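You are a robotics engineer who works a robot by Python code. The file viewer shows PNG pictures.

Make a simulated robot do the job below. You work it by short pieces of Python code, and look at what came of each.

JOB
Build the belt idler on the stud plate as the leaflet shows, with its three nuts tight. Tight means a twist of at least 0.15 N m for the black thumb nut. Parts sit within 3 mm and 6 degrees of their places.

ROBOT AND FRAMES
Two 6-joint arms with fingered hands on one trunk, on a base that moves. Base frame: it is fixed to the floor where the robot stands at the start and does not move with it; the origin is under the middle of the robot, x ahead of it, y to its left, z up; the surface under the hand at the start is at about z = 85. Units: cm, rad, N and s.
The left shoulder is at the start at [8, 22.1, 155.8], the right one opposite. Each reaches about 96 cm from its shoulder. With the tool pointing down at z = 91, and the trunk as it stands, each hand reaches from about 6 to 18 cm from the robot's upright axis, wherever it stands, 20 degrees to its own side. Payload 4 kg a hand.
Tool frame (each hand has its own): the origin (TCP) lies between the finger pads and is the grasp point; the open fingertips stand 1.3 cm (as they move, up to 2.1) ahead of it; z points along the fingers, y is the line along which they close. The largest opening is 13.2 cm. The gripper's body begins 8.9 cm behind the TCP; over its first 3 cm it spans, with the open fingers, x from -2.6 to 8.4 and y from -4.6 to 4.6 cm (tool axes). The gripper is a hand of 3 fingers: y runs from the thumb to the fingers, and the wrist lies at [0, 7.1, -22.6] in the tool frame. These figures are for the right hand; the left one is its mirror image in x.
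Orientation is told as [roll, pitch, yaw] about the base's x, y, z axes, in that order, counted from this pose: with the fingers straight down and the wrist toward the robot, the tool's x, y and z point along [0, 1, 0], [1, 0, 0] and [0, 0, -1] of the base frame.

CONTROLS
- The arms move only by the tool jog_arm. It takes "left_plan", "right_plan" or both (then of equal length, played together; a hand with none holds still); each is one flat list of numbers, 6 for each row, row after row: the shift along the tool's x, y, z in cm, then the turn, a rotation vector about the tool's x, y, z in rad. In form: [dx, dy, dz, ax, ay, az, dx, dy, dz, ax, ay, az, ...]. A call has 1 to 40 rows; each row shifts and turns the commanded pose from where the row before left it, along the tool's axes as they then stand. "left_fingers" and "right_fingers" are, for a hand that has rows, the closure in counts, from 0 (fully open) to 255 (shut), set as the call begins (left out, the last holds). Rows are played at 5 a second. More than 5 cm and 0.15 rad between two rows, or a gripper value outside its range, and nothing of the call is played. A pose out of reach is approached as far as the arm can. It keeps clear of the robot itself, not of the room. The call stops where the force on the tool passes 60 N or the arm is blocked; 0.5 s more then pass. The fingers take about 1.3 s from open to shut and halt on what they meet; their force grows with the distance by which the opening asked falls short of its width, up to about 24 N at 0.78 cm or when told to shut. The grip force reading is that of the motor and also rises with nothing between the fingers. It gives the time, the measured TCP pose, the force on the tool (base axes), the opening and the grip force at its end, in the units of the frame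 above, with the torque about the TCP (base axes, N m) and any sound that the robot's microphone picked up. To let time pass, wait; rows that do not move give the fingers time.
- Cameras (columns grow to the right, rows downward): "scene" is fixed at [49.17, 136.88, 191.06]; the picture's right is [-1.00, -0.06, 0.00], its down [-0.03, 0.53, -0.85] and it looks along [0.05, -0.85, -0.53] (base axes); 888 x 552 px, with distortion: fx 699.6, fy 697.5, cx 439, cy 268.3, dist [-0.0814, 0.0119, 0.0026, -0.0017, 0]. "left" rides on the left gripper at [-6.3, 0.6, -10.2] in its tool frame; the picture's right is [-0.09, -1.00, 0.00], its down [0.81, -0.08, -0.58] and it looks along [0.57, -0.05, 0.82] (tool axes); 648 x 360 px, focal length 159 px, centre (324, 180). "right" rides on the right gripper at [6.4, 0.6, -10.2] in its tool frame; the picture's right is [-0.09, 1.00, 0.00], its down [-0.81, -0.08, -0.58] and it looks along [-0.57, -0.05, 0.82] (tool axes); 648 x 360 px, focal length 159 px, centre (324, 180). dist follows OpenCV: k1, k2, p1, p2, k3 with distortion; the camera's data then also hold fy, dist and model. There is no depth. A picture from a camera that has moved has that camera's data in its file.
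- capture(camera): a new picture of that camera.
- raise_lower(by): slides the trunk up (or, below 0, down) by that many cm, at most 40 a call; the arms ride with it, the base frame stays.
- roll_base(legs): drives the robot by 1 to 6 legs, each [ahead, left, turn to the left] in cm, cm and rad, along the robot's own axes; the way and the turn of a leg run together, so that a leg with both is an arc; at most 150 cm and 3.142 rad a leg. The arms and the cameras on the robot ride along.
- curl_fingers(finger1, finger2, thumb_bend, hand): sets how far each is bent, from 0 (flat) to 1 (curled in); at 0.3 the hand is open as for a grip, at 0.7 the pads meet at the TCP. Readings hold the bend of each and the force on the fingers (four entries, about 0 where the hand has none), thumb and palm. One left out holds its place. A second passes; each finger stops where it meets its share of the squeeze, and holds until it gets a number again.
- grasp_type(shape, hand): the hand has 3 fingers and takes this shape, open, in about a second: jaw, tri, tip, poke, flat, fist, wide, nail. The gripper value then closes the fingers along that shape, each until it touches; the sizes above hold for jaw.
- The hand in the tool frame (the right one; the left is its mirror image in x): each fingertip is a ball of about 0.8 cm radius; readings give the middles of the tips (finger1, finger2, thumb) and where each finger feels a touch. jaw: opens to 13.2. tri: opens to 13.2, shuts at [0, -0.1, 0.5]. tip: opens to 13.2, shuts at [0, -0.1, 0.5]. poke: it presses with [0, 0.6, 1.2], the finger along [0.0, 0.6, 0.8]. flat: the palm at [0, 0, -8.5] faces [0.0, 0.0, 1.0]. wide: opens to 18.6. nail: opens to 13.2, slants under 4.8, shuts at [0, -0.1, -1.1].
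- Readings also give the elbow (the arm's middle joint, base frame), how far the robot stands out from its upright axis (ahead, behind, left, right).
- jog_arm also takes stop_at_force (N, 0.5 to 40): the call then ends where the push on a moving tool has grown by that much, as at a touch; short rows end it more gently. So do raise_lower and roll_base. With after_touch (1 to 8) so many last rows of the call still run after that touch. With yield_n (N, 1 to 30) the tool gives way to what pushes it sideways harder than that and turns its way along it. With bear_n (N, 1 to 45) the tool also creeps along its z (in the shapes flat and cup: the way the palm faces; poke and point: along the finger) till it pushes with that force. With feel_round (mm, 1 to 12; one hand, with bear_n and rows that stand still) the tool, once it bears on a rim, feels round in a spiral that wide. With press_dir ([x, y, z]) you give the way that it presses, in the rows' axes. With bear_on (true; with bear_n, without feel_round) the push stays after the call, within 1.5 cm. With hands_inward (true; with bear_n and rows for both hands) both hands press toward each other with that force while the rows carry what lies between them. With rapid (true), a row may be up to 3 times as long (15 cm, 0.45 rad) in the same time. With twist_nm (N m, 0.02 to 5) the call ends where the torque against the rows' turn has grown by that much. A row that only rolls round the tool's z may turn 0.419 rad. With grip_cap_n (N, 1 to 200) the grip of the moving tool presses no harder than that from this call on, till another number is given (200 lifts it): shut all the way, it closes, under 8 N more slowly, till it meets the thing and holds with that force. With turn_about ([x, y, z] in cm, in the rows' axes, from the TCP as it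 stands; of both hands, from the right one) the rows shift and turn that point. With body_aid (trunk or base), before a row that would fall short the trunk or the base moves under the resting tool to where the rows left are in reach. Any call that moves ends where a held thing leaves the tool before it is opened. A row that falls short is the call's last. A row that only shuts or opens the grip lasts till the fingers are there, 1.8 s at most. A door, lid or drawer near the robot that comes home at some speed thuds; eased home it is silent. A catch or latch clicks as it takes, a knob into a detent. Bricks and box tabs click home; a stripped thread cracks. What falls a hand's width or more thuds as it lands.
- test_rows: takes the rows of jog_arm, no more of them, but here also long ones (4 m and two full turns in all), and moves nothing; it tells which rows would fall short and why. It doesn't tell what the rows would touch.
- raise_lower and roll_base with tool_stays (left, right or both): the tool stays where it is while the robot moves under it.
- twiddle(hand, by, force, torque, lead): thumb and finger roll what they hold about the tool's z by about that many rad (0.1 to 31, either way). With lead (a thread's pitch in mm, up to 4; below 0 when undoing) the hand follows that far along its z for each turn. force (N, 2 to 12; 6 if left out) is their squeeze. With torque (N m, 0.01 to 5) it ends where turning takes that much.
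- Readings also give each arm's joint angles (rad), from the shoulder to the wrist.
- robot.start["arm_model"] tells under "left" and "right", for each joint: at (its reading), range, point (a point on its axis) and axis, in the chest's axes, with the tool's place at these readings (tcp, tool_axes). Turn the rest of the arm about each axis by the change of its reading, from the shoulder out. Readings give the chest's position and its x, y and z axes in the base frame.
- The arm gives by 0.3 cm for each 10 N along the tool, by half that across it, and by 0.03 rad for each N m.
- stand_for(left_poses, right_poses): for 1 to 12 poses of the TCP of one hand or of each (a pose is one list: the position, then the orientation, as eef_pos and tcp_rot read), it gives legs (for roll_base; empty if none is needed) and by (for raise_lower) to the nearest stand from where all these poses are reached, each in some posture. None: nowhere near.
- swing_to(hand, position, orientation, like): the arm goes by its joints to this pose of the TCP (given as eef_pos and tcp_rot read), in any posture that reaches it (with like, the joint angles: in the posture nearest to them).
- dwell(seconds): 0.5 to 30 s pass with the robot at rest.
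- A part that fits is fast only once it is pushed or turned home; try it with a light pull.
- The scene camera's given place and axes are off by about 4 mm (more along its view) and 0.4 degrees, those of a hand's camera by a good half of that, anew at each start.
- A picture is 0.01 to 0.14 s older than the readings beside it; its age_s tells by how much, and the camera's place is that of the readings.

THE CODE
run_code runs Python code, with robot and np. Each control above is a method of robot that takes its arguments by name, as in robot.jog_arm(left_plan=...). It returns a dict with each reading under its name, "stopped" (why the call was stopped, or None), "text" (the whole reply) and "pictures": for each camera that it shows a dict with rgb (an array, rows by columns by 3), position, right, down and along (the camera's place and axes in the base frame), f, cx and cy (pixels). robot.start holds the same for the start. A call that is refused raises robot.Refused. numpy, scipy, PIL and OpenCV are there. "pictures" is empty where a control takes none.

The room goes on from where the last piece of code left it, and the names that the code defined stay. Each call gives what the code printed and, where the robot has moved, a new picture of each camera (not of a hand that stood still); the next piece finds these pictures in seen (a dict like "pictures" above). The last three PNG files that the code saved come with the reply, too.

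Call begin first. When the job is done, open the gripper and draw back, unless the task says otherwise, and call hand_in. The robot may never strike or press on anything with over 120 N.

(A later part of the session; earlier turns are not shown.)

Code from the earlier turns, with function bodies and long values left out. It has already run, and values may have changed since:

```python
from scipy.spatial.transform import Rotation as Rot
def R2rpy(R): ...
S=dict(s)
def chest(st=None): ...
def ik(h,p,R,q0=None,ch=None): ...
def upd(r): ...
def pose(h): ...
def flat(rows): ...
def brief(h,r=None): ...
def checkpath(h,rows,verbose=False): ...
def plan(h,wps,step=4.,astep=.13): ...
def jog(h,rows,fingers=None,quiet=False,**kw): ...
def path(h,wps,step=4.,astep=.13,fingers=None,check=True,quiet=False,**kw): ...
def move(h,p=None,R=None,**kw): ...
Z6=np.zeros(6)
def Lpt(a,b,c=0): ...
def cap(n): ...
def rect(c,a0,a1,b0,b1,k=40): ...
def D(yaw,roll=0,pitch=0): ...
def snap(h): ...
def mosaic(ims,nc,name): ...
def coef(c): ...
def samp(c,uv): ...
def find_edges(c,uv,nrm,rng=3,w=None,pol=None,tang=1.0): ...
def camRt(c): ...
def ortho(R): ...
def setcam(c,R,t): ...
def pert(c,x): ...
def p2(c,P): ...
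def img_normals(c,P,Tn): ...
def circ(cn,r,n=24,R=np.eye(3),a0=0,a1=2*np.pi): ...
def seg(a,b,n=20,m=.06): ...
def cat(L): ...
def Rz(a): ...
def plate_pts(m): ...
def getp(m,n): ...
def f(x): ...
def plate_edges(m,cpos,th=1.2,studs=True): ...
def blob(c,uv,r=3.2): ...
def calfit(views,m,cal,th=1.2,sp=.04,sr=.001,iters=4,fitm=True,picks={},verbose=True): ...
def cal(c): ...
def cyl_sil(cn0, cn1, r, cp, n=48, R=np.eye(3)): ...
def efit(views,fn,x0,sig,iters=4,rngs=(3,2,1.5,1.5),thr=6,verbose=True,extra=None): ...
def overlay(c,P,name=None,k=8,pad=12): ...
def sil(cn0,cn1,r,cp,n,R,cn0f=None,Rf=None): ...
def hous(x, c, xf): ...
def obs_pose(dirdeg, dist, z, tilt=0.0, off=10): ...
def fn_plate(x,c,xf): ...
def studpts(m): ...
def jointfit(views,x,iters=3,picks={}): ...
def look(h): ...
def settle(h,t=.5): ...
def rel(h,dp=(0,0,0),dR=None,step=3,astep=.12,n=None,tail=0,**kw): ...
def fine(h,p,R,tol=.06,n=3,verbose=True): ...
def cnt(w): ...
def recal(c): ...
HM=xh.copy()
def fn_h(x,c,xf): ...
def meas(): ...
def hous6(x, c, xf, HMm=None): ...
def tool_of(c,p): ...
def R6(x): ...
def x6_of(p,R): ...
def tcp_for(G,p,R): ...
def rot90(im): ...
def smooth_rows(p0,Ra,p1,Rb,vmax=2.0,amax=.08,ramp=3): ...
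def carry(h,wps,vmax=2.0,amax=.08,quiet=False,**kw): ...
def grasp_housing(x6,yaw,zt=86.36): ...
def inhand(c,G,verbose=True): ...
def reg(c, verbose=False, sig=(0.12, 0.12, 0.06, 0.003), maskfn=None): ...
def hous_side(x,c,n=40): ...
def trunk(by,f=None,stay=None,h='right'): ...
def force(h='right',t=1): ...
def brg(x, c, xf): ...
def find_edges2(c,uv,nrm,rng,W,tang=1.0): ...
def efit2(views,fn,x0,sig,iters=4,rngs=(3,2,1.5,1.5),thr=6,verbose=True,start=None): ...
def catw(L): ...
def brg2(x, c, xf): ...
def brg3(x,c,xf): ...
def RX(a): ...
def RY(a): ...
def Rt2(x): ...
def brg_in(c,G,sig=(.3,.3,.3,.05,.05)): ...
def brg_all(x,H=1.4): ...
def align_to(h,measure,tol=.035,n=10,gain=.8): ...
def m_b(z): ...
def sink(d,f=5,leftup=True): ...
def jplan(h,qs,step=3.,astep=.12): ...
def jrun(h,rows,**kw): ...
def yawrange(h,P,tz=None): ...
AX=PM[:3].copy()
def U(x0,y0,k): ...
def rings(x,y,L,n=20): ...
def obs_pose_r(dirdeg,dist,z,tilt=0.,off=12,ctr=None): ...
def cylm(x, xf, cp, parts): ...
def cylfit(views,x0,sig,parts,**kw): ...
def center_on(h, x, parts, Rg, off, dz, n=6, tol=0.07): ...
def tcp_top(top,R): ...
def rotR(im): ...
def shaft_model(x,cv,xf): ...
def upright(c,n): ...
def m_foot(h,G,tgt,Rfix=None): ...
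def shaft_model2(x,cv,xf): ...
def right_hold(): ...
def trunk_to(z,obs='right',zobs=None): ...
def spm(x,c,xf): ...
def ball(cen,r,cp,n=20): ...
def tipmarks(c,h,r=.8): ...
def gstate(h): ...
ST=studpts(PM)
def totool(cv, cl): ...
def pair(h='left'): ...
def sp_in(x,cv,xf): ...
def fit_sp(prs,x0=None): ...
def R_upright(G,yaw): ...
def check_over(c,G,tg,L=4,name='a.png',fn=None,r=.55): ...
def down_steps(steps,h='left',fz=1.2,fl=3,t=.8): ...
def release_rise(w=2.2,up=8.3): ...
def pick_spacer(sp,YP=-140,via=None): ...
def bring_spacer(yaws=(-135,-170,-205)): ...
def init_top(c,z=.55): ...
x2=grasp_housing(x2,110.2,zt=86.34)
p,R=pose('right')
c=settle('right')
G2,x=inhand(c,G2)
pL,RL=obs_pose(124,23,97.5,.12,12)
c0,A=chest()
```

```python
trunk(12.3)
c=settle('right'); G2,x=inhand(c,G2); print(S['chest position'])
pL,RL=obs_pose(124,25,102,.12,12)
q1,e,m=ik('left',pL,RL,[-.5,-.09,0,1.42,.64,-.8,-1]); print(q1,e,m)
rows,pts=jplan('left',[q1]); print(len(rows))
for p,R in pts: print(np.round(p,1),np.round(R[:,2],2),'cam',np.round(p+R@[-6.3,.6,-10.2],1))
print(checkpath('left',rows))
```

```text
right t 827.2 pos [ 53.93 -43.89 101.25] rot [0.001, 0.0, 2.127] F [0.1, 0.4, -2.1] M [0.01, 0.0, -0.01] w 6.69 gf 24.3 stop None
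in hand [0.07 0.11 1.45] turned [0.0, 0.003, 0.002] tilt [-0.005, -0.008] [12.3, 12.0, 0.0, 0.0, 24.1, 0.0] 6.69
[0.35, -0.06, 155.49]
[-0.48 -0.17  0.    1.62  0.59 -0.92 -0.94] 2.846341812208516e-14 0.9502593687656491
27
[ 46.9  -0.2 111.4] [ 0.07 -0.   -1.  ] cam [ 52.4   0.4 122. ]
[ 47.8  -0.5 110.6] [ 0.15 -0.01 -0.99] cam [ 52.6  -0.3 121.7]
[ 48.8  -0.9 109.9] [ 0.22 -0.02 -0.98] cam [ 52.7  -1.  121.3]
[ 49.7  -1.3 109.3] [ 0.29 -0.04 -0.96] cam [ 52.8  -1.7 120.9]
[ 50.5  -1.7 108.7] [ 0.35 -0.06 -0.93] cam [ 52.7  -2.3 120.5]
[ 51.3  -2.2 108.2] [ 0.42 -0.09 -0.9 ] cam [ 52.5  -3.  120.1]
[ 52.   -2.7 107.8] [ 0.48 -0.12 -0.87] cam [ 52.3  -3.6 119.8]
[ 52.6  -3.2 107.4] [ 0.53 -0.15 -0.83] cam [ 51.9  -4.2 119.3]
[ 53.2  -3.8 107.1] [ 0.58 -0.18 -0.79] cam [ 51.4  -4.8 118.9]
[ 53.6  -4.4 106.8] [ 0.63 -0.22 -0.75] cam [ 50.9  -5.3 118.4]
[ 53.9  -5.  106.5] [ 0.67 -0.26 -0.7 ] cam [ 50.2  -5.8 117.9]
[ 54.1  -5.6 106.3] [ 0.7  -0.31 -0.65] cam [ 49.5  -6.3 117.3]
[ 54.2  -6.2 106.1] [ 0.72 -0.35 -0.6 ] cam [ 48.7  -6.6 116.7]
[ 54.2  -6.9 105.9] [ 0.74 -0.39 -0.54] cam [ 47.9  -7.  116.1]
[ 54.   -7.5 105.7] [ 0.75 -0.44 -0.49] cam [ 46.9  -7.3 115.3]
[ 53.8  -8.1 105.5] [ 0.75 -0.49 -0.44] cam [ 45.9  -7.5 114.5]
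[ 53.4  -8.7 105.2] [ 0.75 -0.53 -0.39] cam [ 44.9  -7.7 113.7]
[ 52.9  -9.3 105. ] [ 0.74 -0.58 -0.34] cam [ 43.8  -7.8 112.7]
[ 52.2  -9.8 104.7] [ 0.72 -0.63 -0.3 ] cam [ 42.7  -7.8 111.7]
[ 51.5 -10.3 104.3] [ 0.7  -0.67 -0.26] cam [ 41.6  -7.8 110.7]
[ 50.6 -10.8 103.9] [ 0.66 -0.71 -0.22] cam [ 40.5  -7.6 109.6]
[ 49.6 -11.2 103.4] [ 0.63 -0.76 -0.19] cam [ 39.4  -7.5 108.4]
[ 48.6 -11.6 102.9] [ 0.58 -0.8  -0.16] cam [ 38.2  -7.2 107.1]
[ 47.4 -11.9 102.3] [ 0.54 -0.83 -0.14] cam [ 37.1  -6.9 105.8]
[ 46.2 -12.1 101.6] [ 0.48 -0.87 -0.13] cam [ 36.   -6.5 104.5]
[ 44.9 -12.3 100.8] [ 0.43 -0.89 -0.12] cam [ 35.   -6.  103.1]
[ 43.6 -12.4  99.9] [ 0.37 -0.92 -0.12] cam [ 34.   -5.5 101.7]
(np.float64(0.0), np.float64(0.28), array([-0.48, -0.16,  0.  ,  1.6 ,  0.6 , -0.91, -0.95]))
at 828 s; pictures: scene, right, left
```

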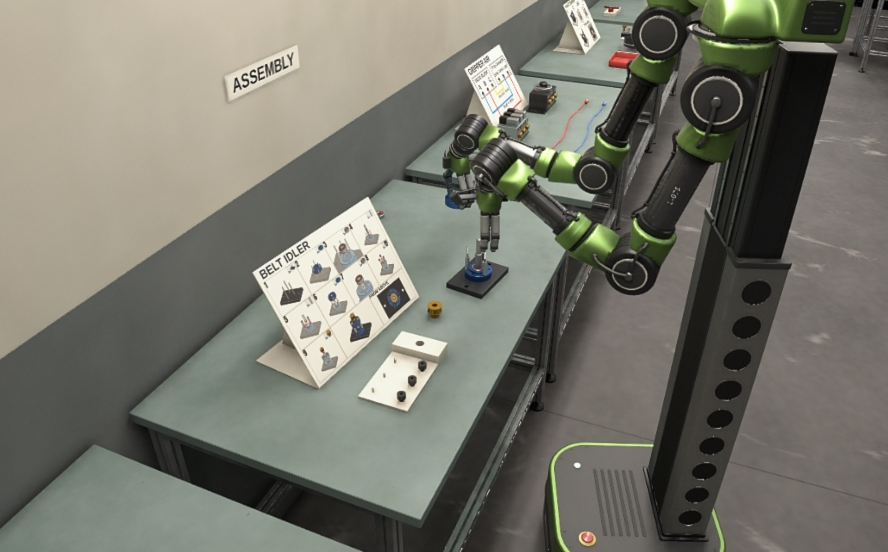

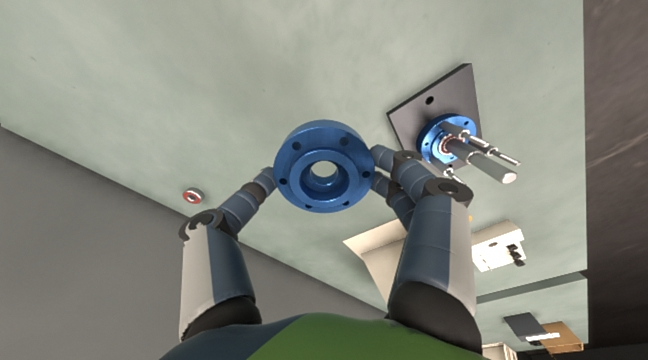

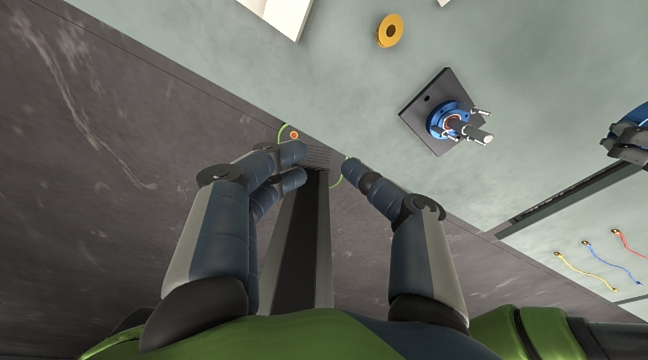

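```python
cPul1=reg(look('left'))
jrun('left',rows)
# target pose of housing
def htarget(G,z):
    th=np.angle(np.exp(6j*np.array([np.arctan2(s[1]-AX[1],s[0]-AX[0]) for s in ST])).mean())/6
    Rh=pose('right')[1]@G[1]; a=np.arctan2(Rh[1,0],Rh[0,0]); th=th+np.round((a-th)/(np.pi/3))*np.pi/3
    return np.array([AX[0],AX[1],z]),Rz(th)
pt,Rt=htarget(G2,99.6); p,R=tcp_for(G2,pt,Rt); print(p,R2rpy(R),np.mean(ST,0),AX)
carry('right',[(p,R)],vmax=1.0,amax=.04)
c=reg(settle('right'),True); G2,x=inhand(c,G2); print(np.round(x,3),c['regd'])
cl=reg(look('left'),True); print(cl['regd'])
rot90(overlay(cl,np.vstack([hous_side(x,cl),np.array(ST),[[47.63,-26.0,98.25]]]),k=10,pad=15)).save('a.png')
```

```text
left t 834.5 pos [ 43.78 -12.55 100.24] rot [0.038, -1.452, -1.221] F [1.1, 0.6, 1.0] M [0.03, -0.02, 0.0] w 2.49 gf 0.3 stop None
[ 47.73 -26.12 101.05] [ 0.   -0.01  2.12] [ 47.6  -26.05  95.81] [ 47.6  -26.05  86.54]
right t 839.9 pos [ 47.62 -25.98 100.83] rot [0.0, -0.005, 2.118] F [-0.2, -0.3, -1.8] M [0.01, 0.0, -0.02] w 6.69 gf 24.6 stop None
fit [47.509, -25.995, 86.432, -2.063] 
 sd [0.009, 0.009, 0.034, 0.001] n 62 / 62 cost 10.5
in hand [0.08 0.11 1.47] turned [0.003, -0.001, 0.004] tilt [-0.006, -0.009] [12.4, 12.1, 0.0, 0.0, 24.2, 0.0] 6.69
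[ 47.58 -26.    99.33   0.02  -0.01  -0.01] [-0.09  0.06 -0.1   0.  ]
fit [47.692, -25.946, 86.531, -2.066] 
 sd [0.012, 0.016, 0.015, 0.001] n 108 / 110 cost 14.9
[ 0.09  0.11 -0.01 -0.  ]
at 840 s; pictures: scene, right, left, a.png
```

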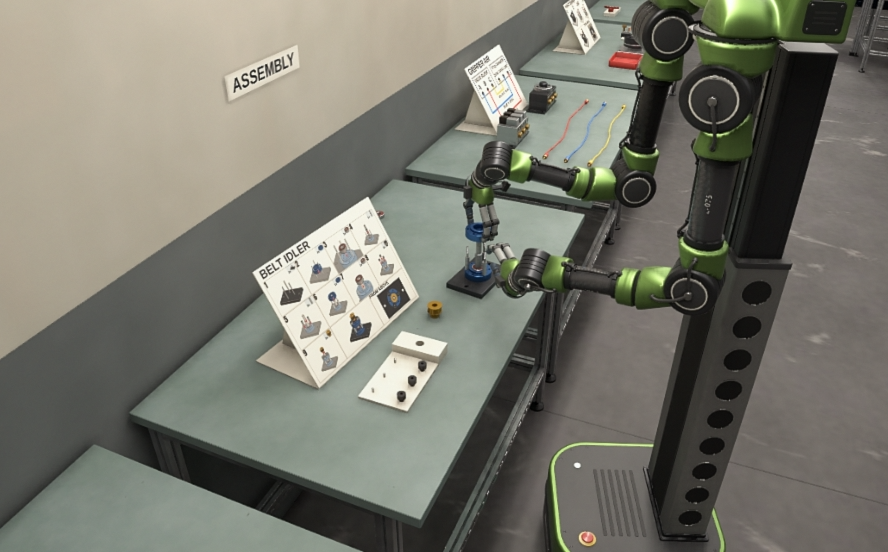

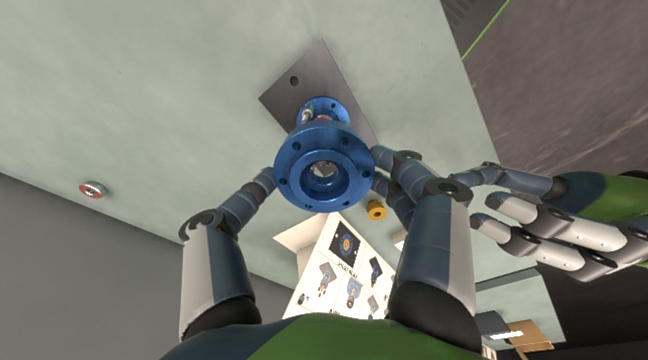

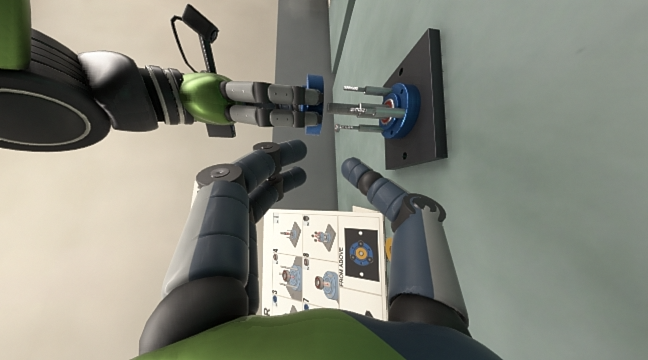

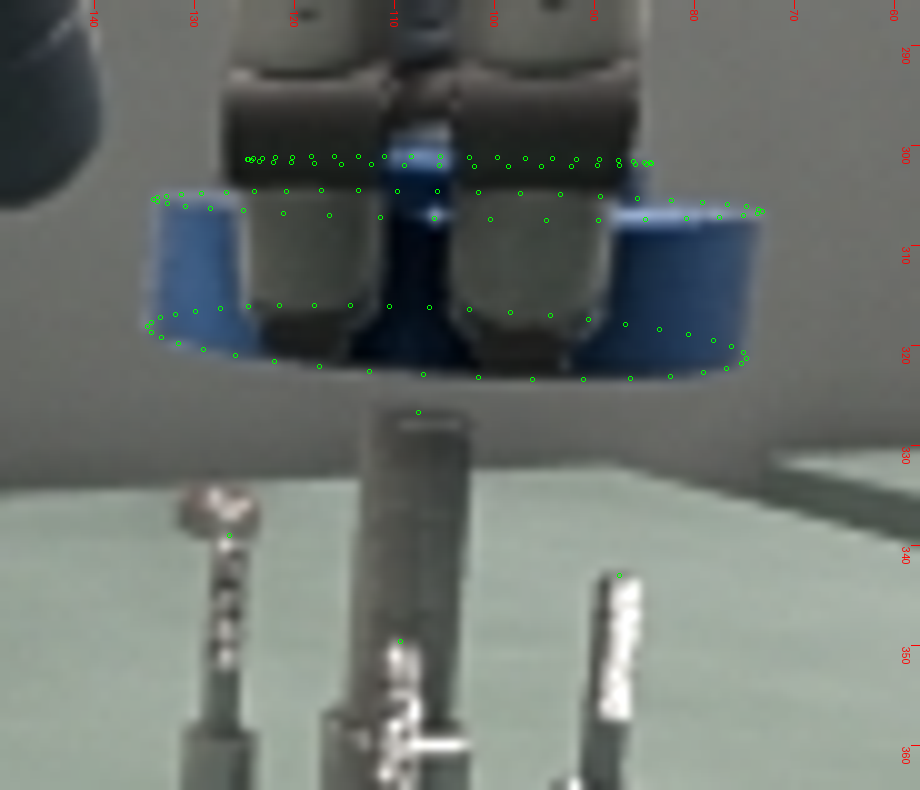

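```python
def m_h(z,off=(0,0)):
    def m():
        global G2
        c=reg(settle('right')); x=x6_of(c['tp']+c['tR']@G2[0],c['tR']@G2[1]); x=efit([c],hous6,x,[.3,.3,.3,.1,.1,.1],verbose=False)
        G2=(.6*G2[0]+.4*tool_of(c,x[:3]), G2[1]@Rot.from_rotvec(.4*Rot.from_matrix(G2[1].T@c['tR'].T@R6(x)).as_rotvec()).as_matrix())
        pt,Rt=htarget(G2,z); pt[:2]+=off; Rh=c['tR']@G2[1]; dR=Rt@Rh.T
        if np.linalg.norm(Rot.from_matrix(dR).as_rotvec())<=.006: dR=np.eye(3)
        print('   housing',np.round(c['tp']+c['tR']@G2[0],3),'n',c['ok'].sum())
        return pt-(c['tp']+dR@c['tR']@G2[0]),dR,c
    return m
c=align_to('right',m_h(99.3),tol=.06,n=5)
ok=down_steps([.7,.6,.6,.6,.45],'right',fz=-.6,fl=1.5)
c=reg(settle('right'),True); G2,x=inhand(c,G2); print(np.round(x,3),c['regd'])
cl=reg(look('left'),True); print(cl['regd'])
rot90(overlay(cl,np.vstack([hous_side(x,cl),np.array(ST),[[47.63,-26.0,98.25]]]),k=10,pad=15)).save('a.png')
```

```text
housing [ 47.58 -26.    99.33] n 57
  err [ 0.03 -0.06 -0.04] [0.006, 0.008, 0.005]
   housing [ 47.64 -26.04  99.34] n 60
  err [-0.05 -0.01 -0.04] [0.0, 0.0, 0.0]
  down 0.70 z 100.20 F [ 0.08 -0.25 -1.74] [12.2, 12.1, 0.1, 0.0, 24.1, 0.0]  []
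  down 1.30 z 99.43 F [-0.13 -0.11 -1.64] [12.3, 12.1, 0.0, 0.0, 24.1, 0.0]  []
  down 1.90 z 99.03 F [ 0.05  0.15 -1.83] [12.2, 12.1, 0.0, 0.0, 24.1, 0.1]  []
  down 2.50 z 98.37 F [-0.1  -0.3  -1.56] [12.1, 12.1, 0.0, 0.0, 24.2, 0.0]  []
  down 2.95 z 97.94 F [ 0.2   0.32 -1.74] [12.2, 12.1, 0.0, 0.0, 24.1, 0.1]  []
fit [47.517, -26.055, 86.575, -2.064] 
 sd [0.009, 0.008, 0.03, 0.002] n 59 / 59 cost 10.8
in hand [0.09 0.11 1.44] turned [0.001, -0.0, 0.001] tilt [0.004, 0.002] [12.2, 12.1, 0.0, 0.0, 24.0, 0.0] 6.69
[ 47.67 -26.06  96.47   0.03   0.     0.  ] [-0.08 -0.    0.04  0.  ]
fit [47.567, -26.069, 86.565, -2.065] 
 sd [0.013, 0.016, 0.013, 0.001] n 110 / 114 cost 17.0
[-0.03 -0.02  0.03  0.  ]
at 852 s; pictures: scene, right, left, a.png
```

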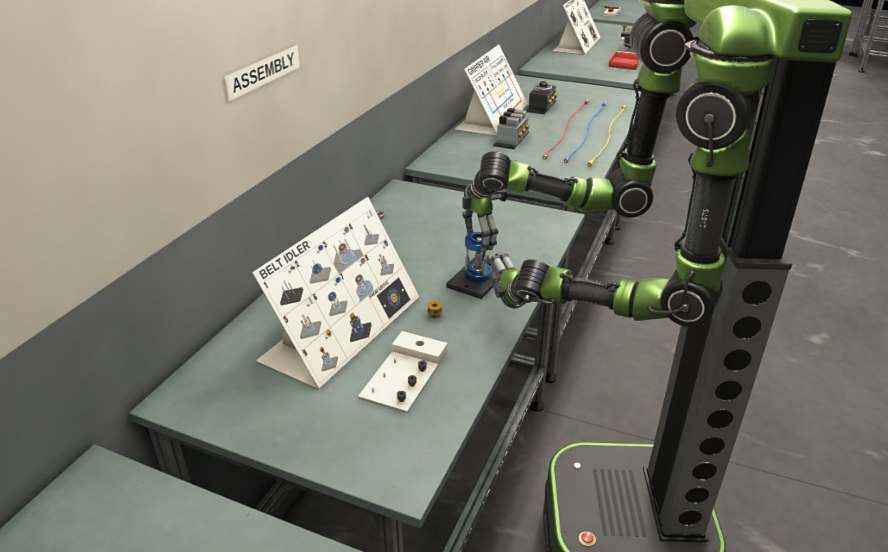

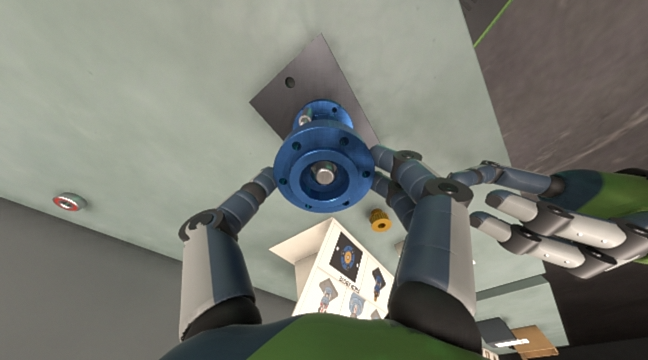

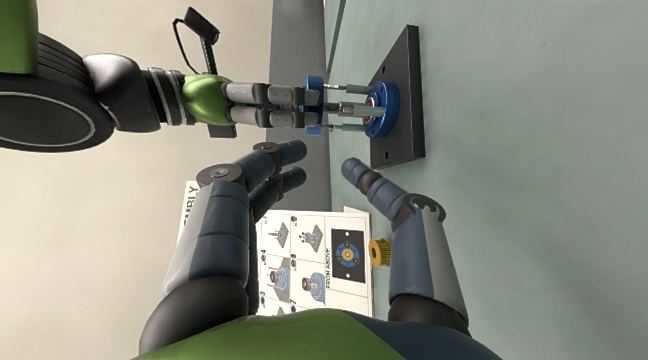

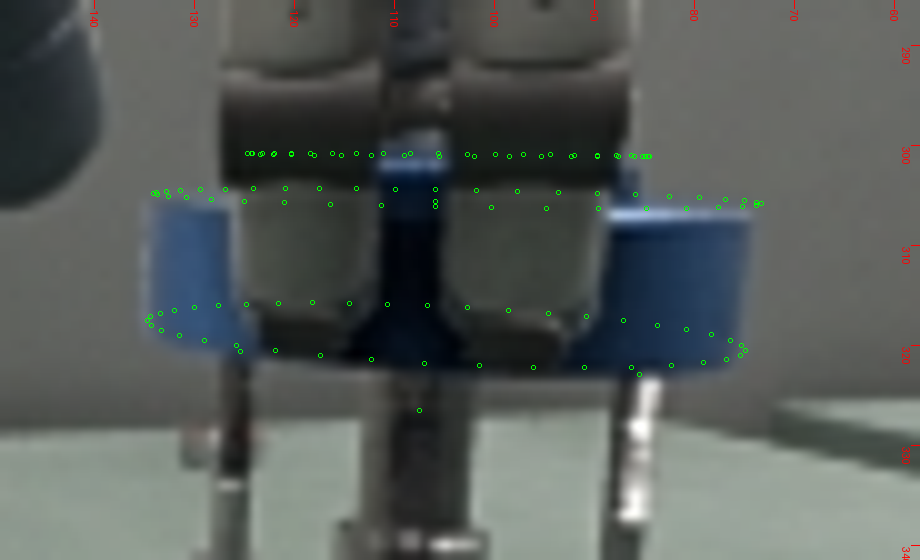

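```python
def side_off(cl,x,show=False):
    # lateral offset of the housing flange and of the studs as seen by the left observer
    v=AX[:2]-cl['position'][:2]; v=v/np.linalg.norm(v); lat=np.array([-v[1],v[0],0])
    top=x[:3]+R6(x)[:,2]*HM[5]
    def fn(y,c,xf):
        o=top+lat*y[0]+[0,0,y[1]]; xx=np.r_[o,x[4],x[5]]
        return cylm(xx,np.r_[top,x[4],x[5]],c['position'],[('side',.25,1.55,y[2]),('side',.3,1.5,y[2]),('side',.35,1.45,y[2]),('far',HM[5],0,y[2])][:3])
    y=efit([cl],fn,[0,0,HM[4]],[.3,.001,.1],verbose=False)
    def fs(y,c,xf):
        return cat([cylm(np.r_[ST[k]+lat*y[0],0,0],np.r_[ST[k],0,0],c['position'],[('side',3.6,6.0,y[1])]) for k in (0,1)])
    ys=efit([cl],fs,[0,.55],[.2,.03],verbose=False)
    print('   side: housing',np.round(y,3),'spacers',np.round(ys,3),'lat',np.round(lat,2))
    if show: rot90(overlay(cl,np.vstack([fn(y,cl,y)[0],fs(ys,cl,ys)[0]]),k=12,pad=10)).save('a.png')
    return lat,y,ys
for i in range(3):
    c=reg(settle('right')); G2,x=inhand(c,G2,False); cl=reg(look('left')); lat,y,ys=side_off(cl,x,True)
    print(np.round(x[:3]-AX,3),'combined',np.round(x[:3]+lat*y[0]-AX,3), np.round(np.degrees(x[3]),2))
```

```text
side: housing [ 0.04 -0.    3.67] spacers [0.02 0.55] lat [0.84 0.54 0.  ]
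[ 0.07 -0.01  9.93] combined [0.1  0.01 9.93] 1.48
   side: housing [ 0.04 -0.    3.67] spacers [0.02 0.55] lat [0.84 0.54 0.  ]
[ 0.07 -0.01  9.93] combined [0.1  0.01 9.93] 1.73
   side: housing [ 0.04 -0.    3.68] spacers [0.02 0.55] lat [0.84 0.54 0.  ]
[ 0.07 -0.01  9.93] combined [0.1  0.01 9.93] 1.74
at 853 s; pictures: scene, a.png
```

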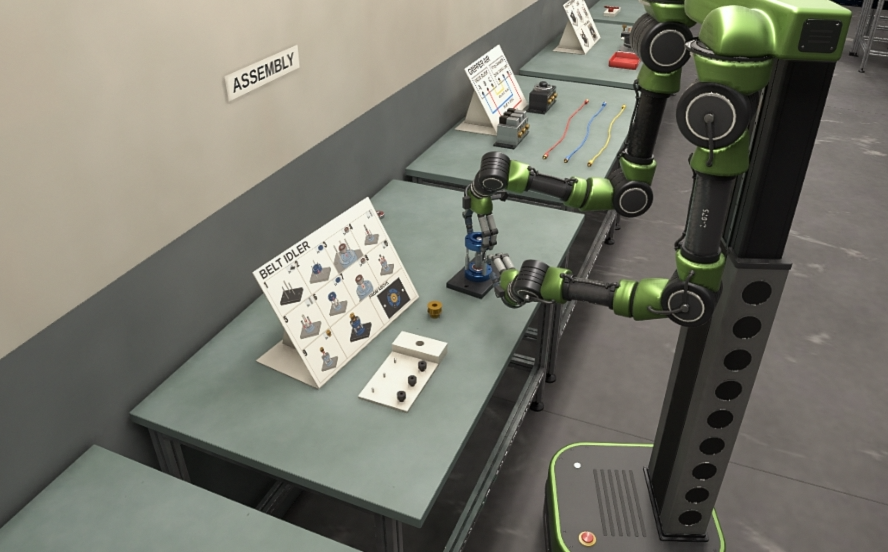

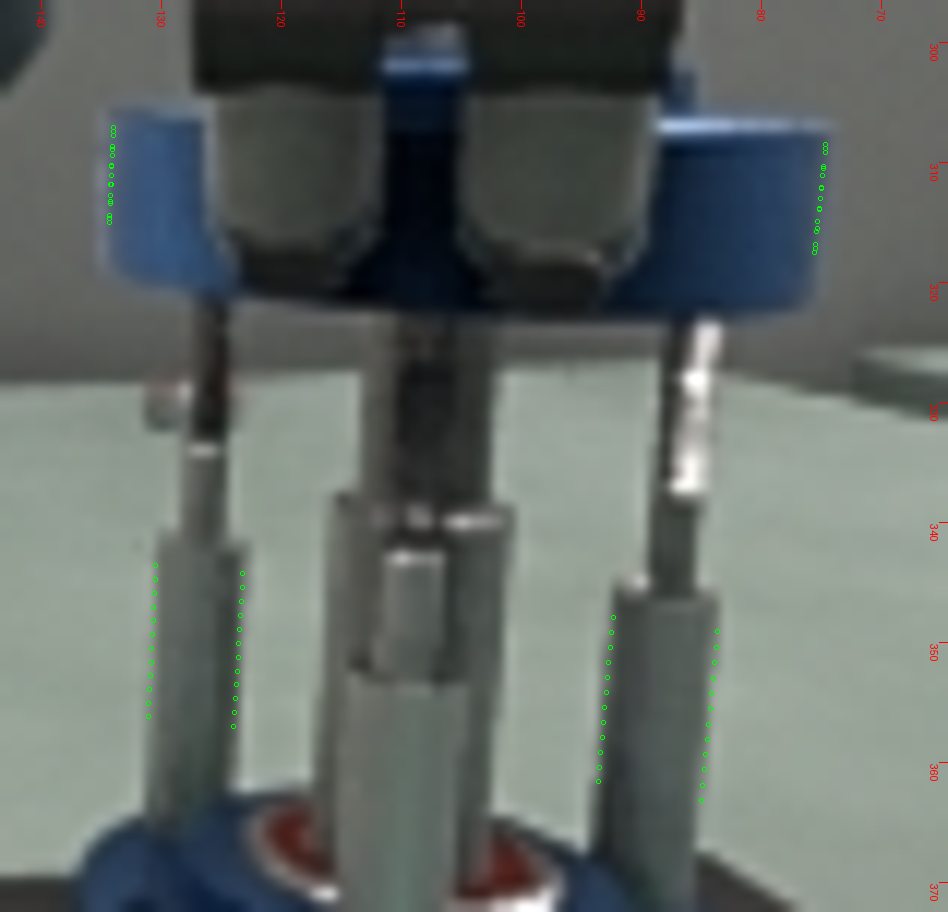

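```python
def m_h2(z):
    def m():
        global G2
        c=reg(settle('right')); G2,x=inhand(c,G2,False); cl=reg(look('left')); lat,y,ys=side_off(cl,x)
        ctr=x[:3]+lat*(y[0]-ys[0])*.7
        pt,Rt=htarget(G2,z); dR=Rt@R6(x).T
        print('   centre',np.round(ctr-AX,3),'rot',np.round(Rot.from_matrix(dR).as_rotvec(),3))
        if np.linalg.norm(Rot.from_matrix(dR).as_rotvec())<=.008: dR=np.eye(3)
        return pt-(c['tp']+dR@(ctr-c['tp'])),dR,(c,x)
    return m
c,x=align_to('right',m_h2(96.35),tol=.03,n=12)
```

```text
side: housing [ 0.04 -0.    3.67] spacers [0.02 0.55] lat [0.84 0.54 0.  ]
   centre [0.08 0.   9.94] rot [-0. -0. -0.]
  err [-0.08 -0.   -0.12] [0.0, 0.0, 0.0]
   side: housing [ 0.04 -0.    3.67] spacers [0.02 0.55] lat [0.84 0.54 0.  ]
   centre [-0.03 -0.05  9.73] rot [-0. -0. -0.]
  err [0.03 0.05 0.08] [0.0, 0.0, 0.0]
   side: housing [ 0.01 -0.    3.65] spacers [0.02 0.55] lat [0.84 0.54 0.  ]
   centre [-0.03  0.01  9.85] rot [-0.01 -0.   -0.  ]
  err [ 0.03 -0.01 -0.04] [0.0, 0.0, 0.0]
   side: housing [ 0.01 -0.    3.65] spacers [0.02 0.55] lat [0.84 0.54 0.  ]
   centre [-0.03  0.    9.86] rot [-0.01 -0.   -0.  ]
  err [ 0.03 -0.   -0.05] [0.0, 0.0, 0.0]
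   side: housing [ 0.07 -0.    3.67] spacers [0.02 0.55] lat [0.84 0.54 0.  ]
   centre [ 0.09 -0.03  9.84] rot [-0.01  0.    0.  ]
  err [-0.09  0.03 -0.03] [0.0, 0.0, 0.0]
   side: housing [ 0.06 -0.    3.67] spacers [0.02 0.55] lat [0.84 0.54 0.  ]
   centre [ 0.08 -0.03  9.83] rot [-0.01  0.   -0.  ]
  err [-0.08  0.03 -0.01] [0.0, 0.0, 0.0]
   side: housing [ 0.03 -0.    3.65] spacers [0.02 0.55] lat [0.84 0.54 0.  ]
   centre [-0.04  0.01  9.78] rot [-0.01  0.    0.  ]
  err [ 0.04 -0.01  0.04] [0.0, 0.0, 0.0]
   side: housing [ 0.04 -0.    3.65] spacers [0.02 0.55] lat [0.84 0.54 0.  ]
   centre [-0.03 -0.02  9.76] rot [-0.01 -0.    0.  ]
  err [0.03 0.02 0.05] [0.0, 0.0, 0.0]
   side: housing [ 0.02 -0.    3.65] spacers [0.02 0.55] lat [0.84 0.54 0.  ]
   centre [-0.04  0.01  9.88] rot [-0. -0.  0.]
  err [ 0.04 -0.01 -0.06] [0.0, 0.0, 0.0]
   side: housing [ 0.03 -0.    3.66] spacers [0.02 0.55] lat [0.84 0.54 0.  ]
   centre [-0.03 -0.01  9.85] rot [-0. -0.  0.]
  err [ 0.03  0.01 -0.03] [0.0, 0.0, 0.0]
   side: housing [ 0.01 -0.    3.65] spacers [0.02 0.55] lat [0.84 0.54 0.  ]
   centre [-0.03  0.07  9.8 ] rot [-0.01 -0.    0.  ]
  err [ 0.03 -0.07  0.01] [0.0, 0.0, 0.0]
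   side: housing [-0.01 -0.    3.64] spacers [0.02 0.55] lat [0.84 0.54 0.  ]
   centre [-0.03  0.01  9.75] rot [-0.01 -0.    0.  ]
  err [ 0.03 -0.01  0.06] [0.0, 0.0, 0.0]
at 864 s; pictures: scene
```

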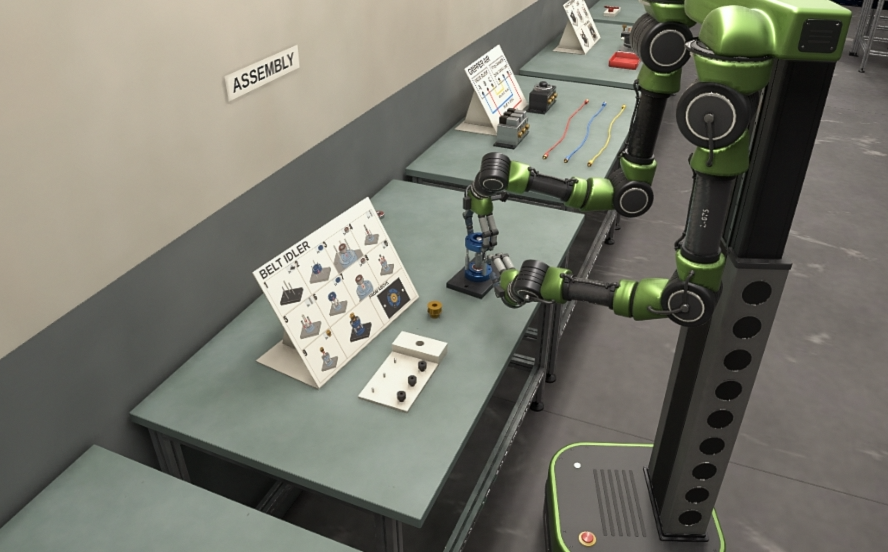

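```python
ok=down_steps([.25,.2,.2,.2,.25,.3],'right',fz=1.5,fl=3)
c=reg(settle('right'),True); G2,x=inhand(c,G2); print(np.round(x,3),c['regd'],ok)
cl=reg(look('left'),True); side_off(cl,x,True)
```

```text
down 0.25 z 97.53 F [-0.07 -0.28 -1.94] [12.3, 12.1, 0.1, 0.0, 24.0, 0.1]  []
  down 0.45 z 97.18 F [ 0.31 -0.29 -1.68] [12.3, 12.1, 0.1, 0.0, 24.2, 0.0]  []
  down 0.65 z 97.02 F [-0.14  0.1  -1.76] [12.2, 12.1, 0.1, 0.1, 24.1, 0.0]  []
  down 0.85 z 96.85 F [ 0.15  0.02 -1.78] [12.3, 12.1, 0.0, 0.1, 24.0, 0.1]  []
  down 1.10 z 96.60 F [-0.15  0.02 -1.71] [12.4, 12.1, 0.0, 0.0, 24.1, 0.1]  []
  down 1.40 z 96.29 F [ 0.09  0.22 -1.91] [12.3, 12.1, 0.0, 0.0, 24.1, 0.1]  []
fit [47.606, -26.073, 86.47, -2.064] 
 sd [0.009, 0.008, 0.029, 0.002] n 56 / 56 cost 10.2
in hand [0.1  0.1  1.47] turned [-0.002, 0.003, -0.006] tilt [0.005, 0.006] [12.2, 12.1, 0.1, 0.1, 24.1, 0.0] 6.69
[ 47.59 -26.08  94.88   0.03   0.01   0.01] [ 0.01 -0.02 -0.07  0.  ] True
fit [47.567, -25.937, 86.589, -2.065] 
 sd [0.014, 0.017, 0.013, 0.002] n 102 / 103 cost 16.5
   side: housing [ 0.03 -0.    3.64] spacers [0.03 0.55] lat [0.84 0.54 0.  ]
at 874 s; pictures: scene, right, left, a.png
```

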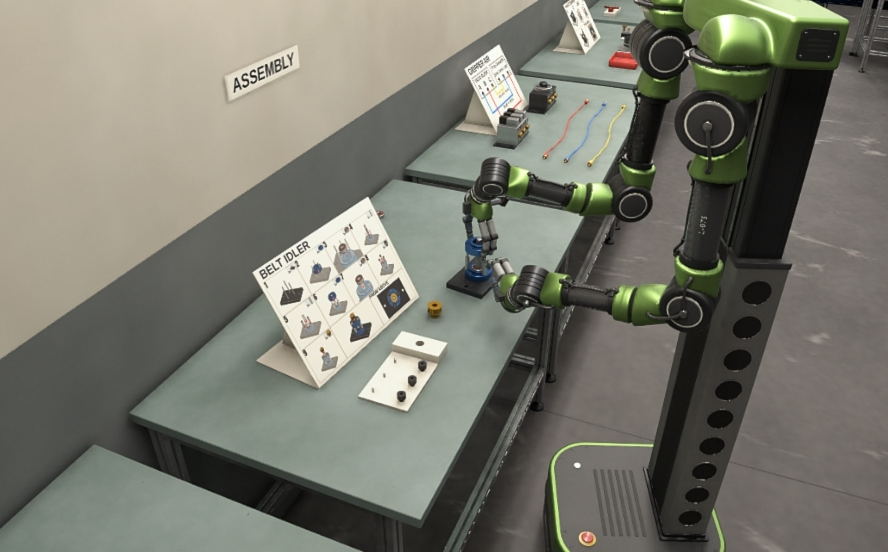

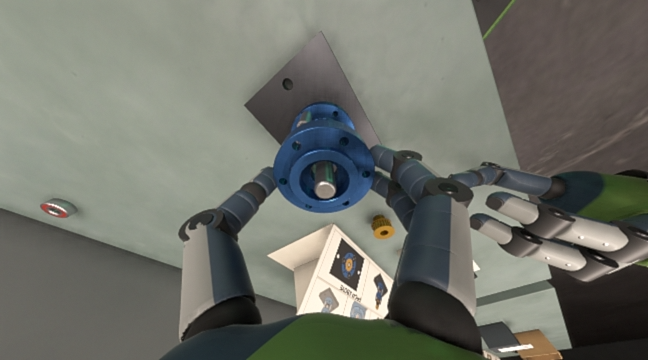

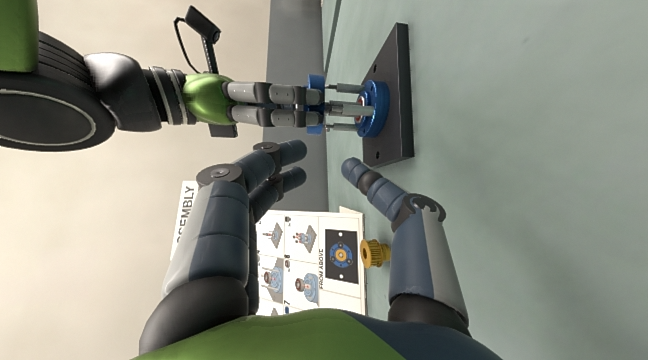

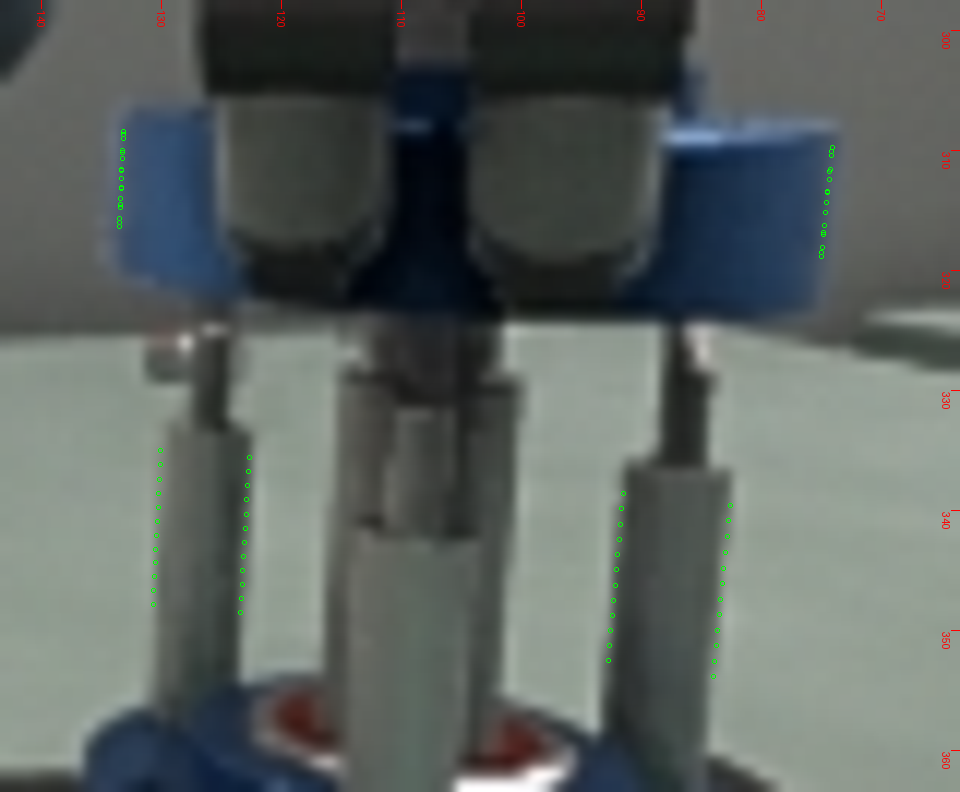

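```python
ok=down_steps([.5,.45,.25,.3,.4,.3,.15,.1,.1,.1],'right',fz=0.5,fl=3)
c=reg(settle('right'),True); G2,x=inhand(c,G2); print(np.round(x,3),c['regd'],ok)
cl=reg(look('left'),True); side_off(cl,x,True)
```

```text
down 0.50 z 95.84 F [ 0.14 -0.08 -1.82] [12.3, 12.1, 0.0, 0.1, 24.1, 0.0]  []
  down 0.95 z 95.39 F [ 0.33 -0.12 -1.92] [12.3, 12.0, 0.0, 0.1, 24.2, 0.1]  []
  down 1.20 z 95.07 F [-0.08  0.09 -2.07] [12.3, 12.1, 0.0, 0.0, 24.1, 0.0]  []
  down 1.50 z 94.79 F [ 0.15 -0.07 -1.33] [12.3, 12.1, 0.1, 0.0, 24.3, 0.0]  []
  down 1.90 z 94.41 F [-0.03  0.08 -1.91] [12.3, 12.1, 0.0, 0.0, 24.2, 0.0]  []
  down 2.20 z 94.04 F [-0.18  0.11 -2.18] [12.3, 12.1, 0.1, 0.0, 24.2, 0.1]  []
  down 2.35 z 93.95 F [ 0.41 -0.29  0.09] [12.3, 12.0, 0.0, 0.0, 24.8, 0.1]  []
  down 2.45 z 93.94 F [0.11 0.42 1.65] [12.6, 12.3, 0.0, 0.0, 24.3, 0.0]  []
fit [47.641, -26.115, 86.446, -2.063] 
 sd [0.009, 0.007, 0.023, 0.001] n 51 / 52 cost 8.7
in hand [0.08 0.09 1.45] turned [0.007, -0.0, -0.002] tilt [-0.0, 0.001] [12.4, 12.5, 0.0, 0.1, 24.4, 0.1] 6.69
[ 47.59 -26.07  92.58   0.04  -0.     0.  ] [ 0.04 -0.06 -0.09  0.  ] False
fit [47.44, -25.872, 86.623, -2.065] 
 sd [0.017, 0.021, 0.012, 0.002] n 90 / 97 cost 16.5
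   side: housing [ 0.05 -0.    3.65] spacers [0.05 0.55] lat [0.84 0.54 0.  ]
at 888 s; pictures: scene, right, left, a.png
```

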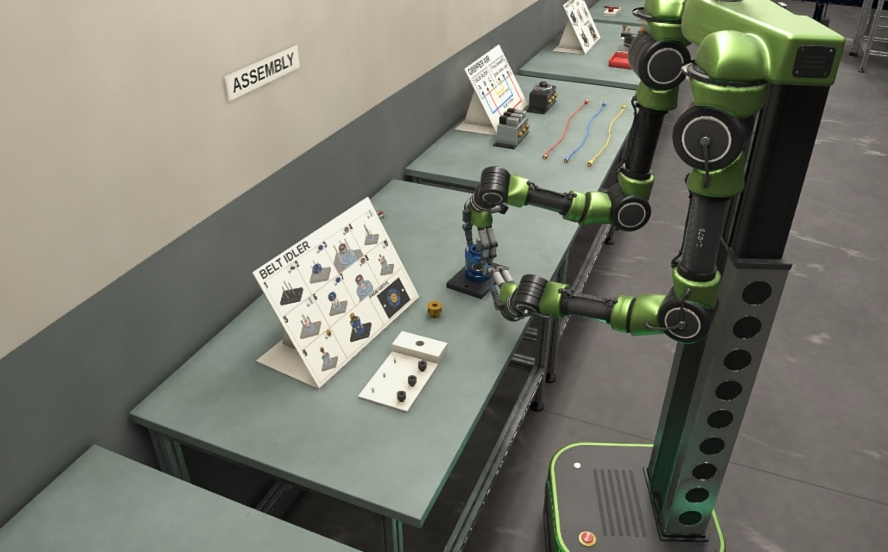

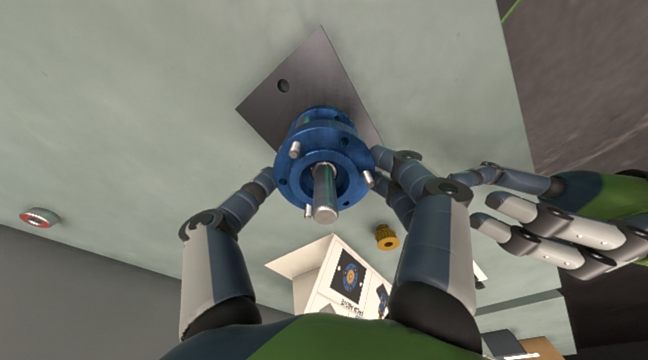

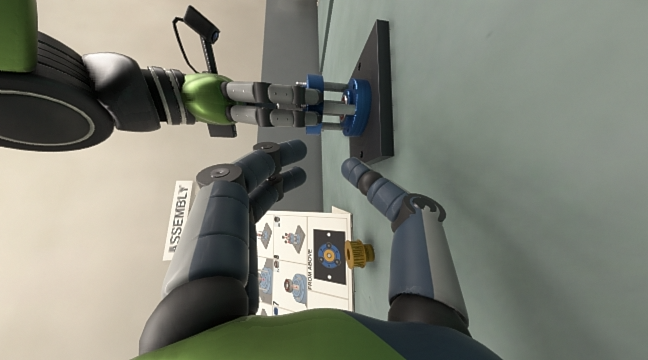

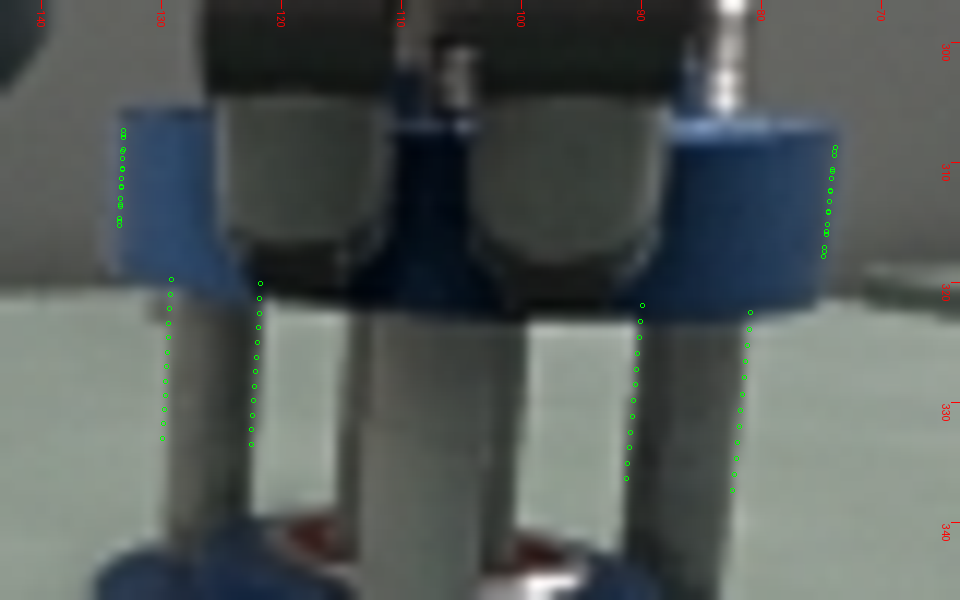

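```python
jog('right',[Z6]*5,fingers=cnt(9.6)); force()
c=reg(look('right')); xh2=efit([c],hous6,x,[.3,.3,.3,.1,.05,.05])
trunk(4); cl=reg(settle('left')); cr=reg(look('right')); xh2=efit([cr],hous6,xh2,[.3,.3,.3,.1,.05,.05])
trunk(4); cl2=reg(settle('left')); cr2=reg(look('right')); xh2=efit([cr2],hous6,xh2,[.3,.3,.3,.1,.05,.05])
print(S['chest position'],pose('right')[0],pose('left')[0])
mosaic([rot90(overlay(cl,hous_side(xh2,cl),k=9,pad=22)),overlay(cr,hous6(xh2,cr,xh2)[0],k=8,pad=10)],2,'a.png')
```

```text
right t 889.9 pos [ 47.79 -26.1   93.92] rot [0.005, -0.016, 2.118] F [-0.1, 0.1, -0.5] M [0.01, 0.01, 0.0] w 9.39 gf 0.1 stop None
   meanF [-0.07, -0.03, 0.13] M [0.01, 0.0, 0.0] fingers [0.0, 0.0, 0.1, 0.0, 0.0, 0.0] w 9.39
fit [47.567, -26.049, 92.627, 0.036, -0.003, 0.001] 
 sd [0.007, 0.005, 0.009, 0.003, 0.003, 0.003] n 177 / 210 cost 71.6
right t 892.2 pos [ 47.8  -26.15  97.94] rot [0.005, -0.016, 2.118] F [-0.2, -0.5, 0.5] M [-0.01, -0.03, 0.01] w 9.39 gf 0.0 stop None
fit [47.597, -26.068, 92.618, 0.033, -0.004, 0.001] 
 sd [0.009, 0.007, 0.014, 0.003, 0.004, 0.004] n 189 / 210 cost 61.2
right t 893.9 pos [ 47.78 -25.98 101.71] rot [0.005, -0.016, 2.118] F [-0.9, 0.0, -0.2] M [0.0, 0.01, -0.03] w 9.39 gf 0.1 stop None
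fit [47.607, -26.059, 92.637, 0.032, 0.005, 0.012] 
 sd [0.012, 0.01, 0.022, 0.003, 0.006, 0.005] n 184 / 210 cost 62.4
[0.23, 0.02, 156.42] [ 47.76 -25.97 101.76] [ 43.82 -12.35 101.47]
at 894 s; pictures: scene, right, left, a.png
```

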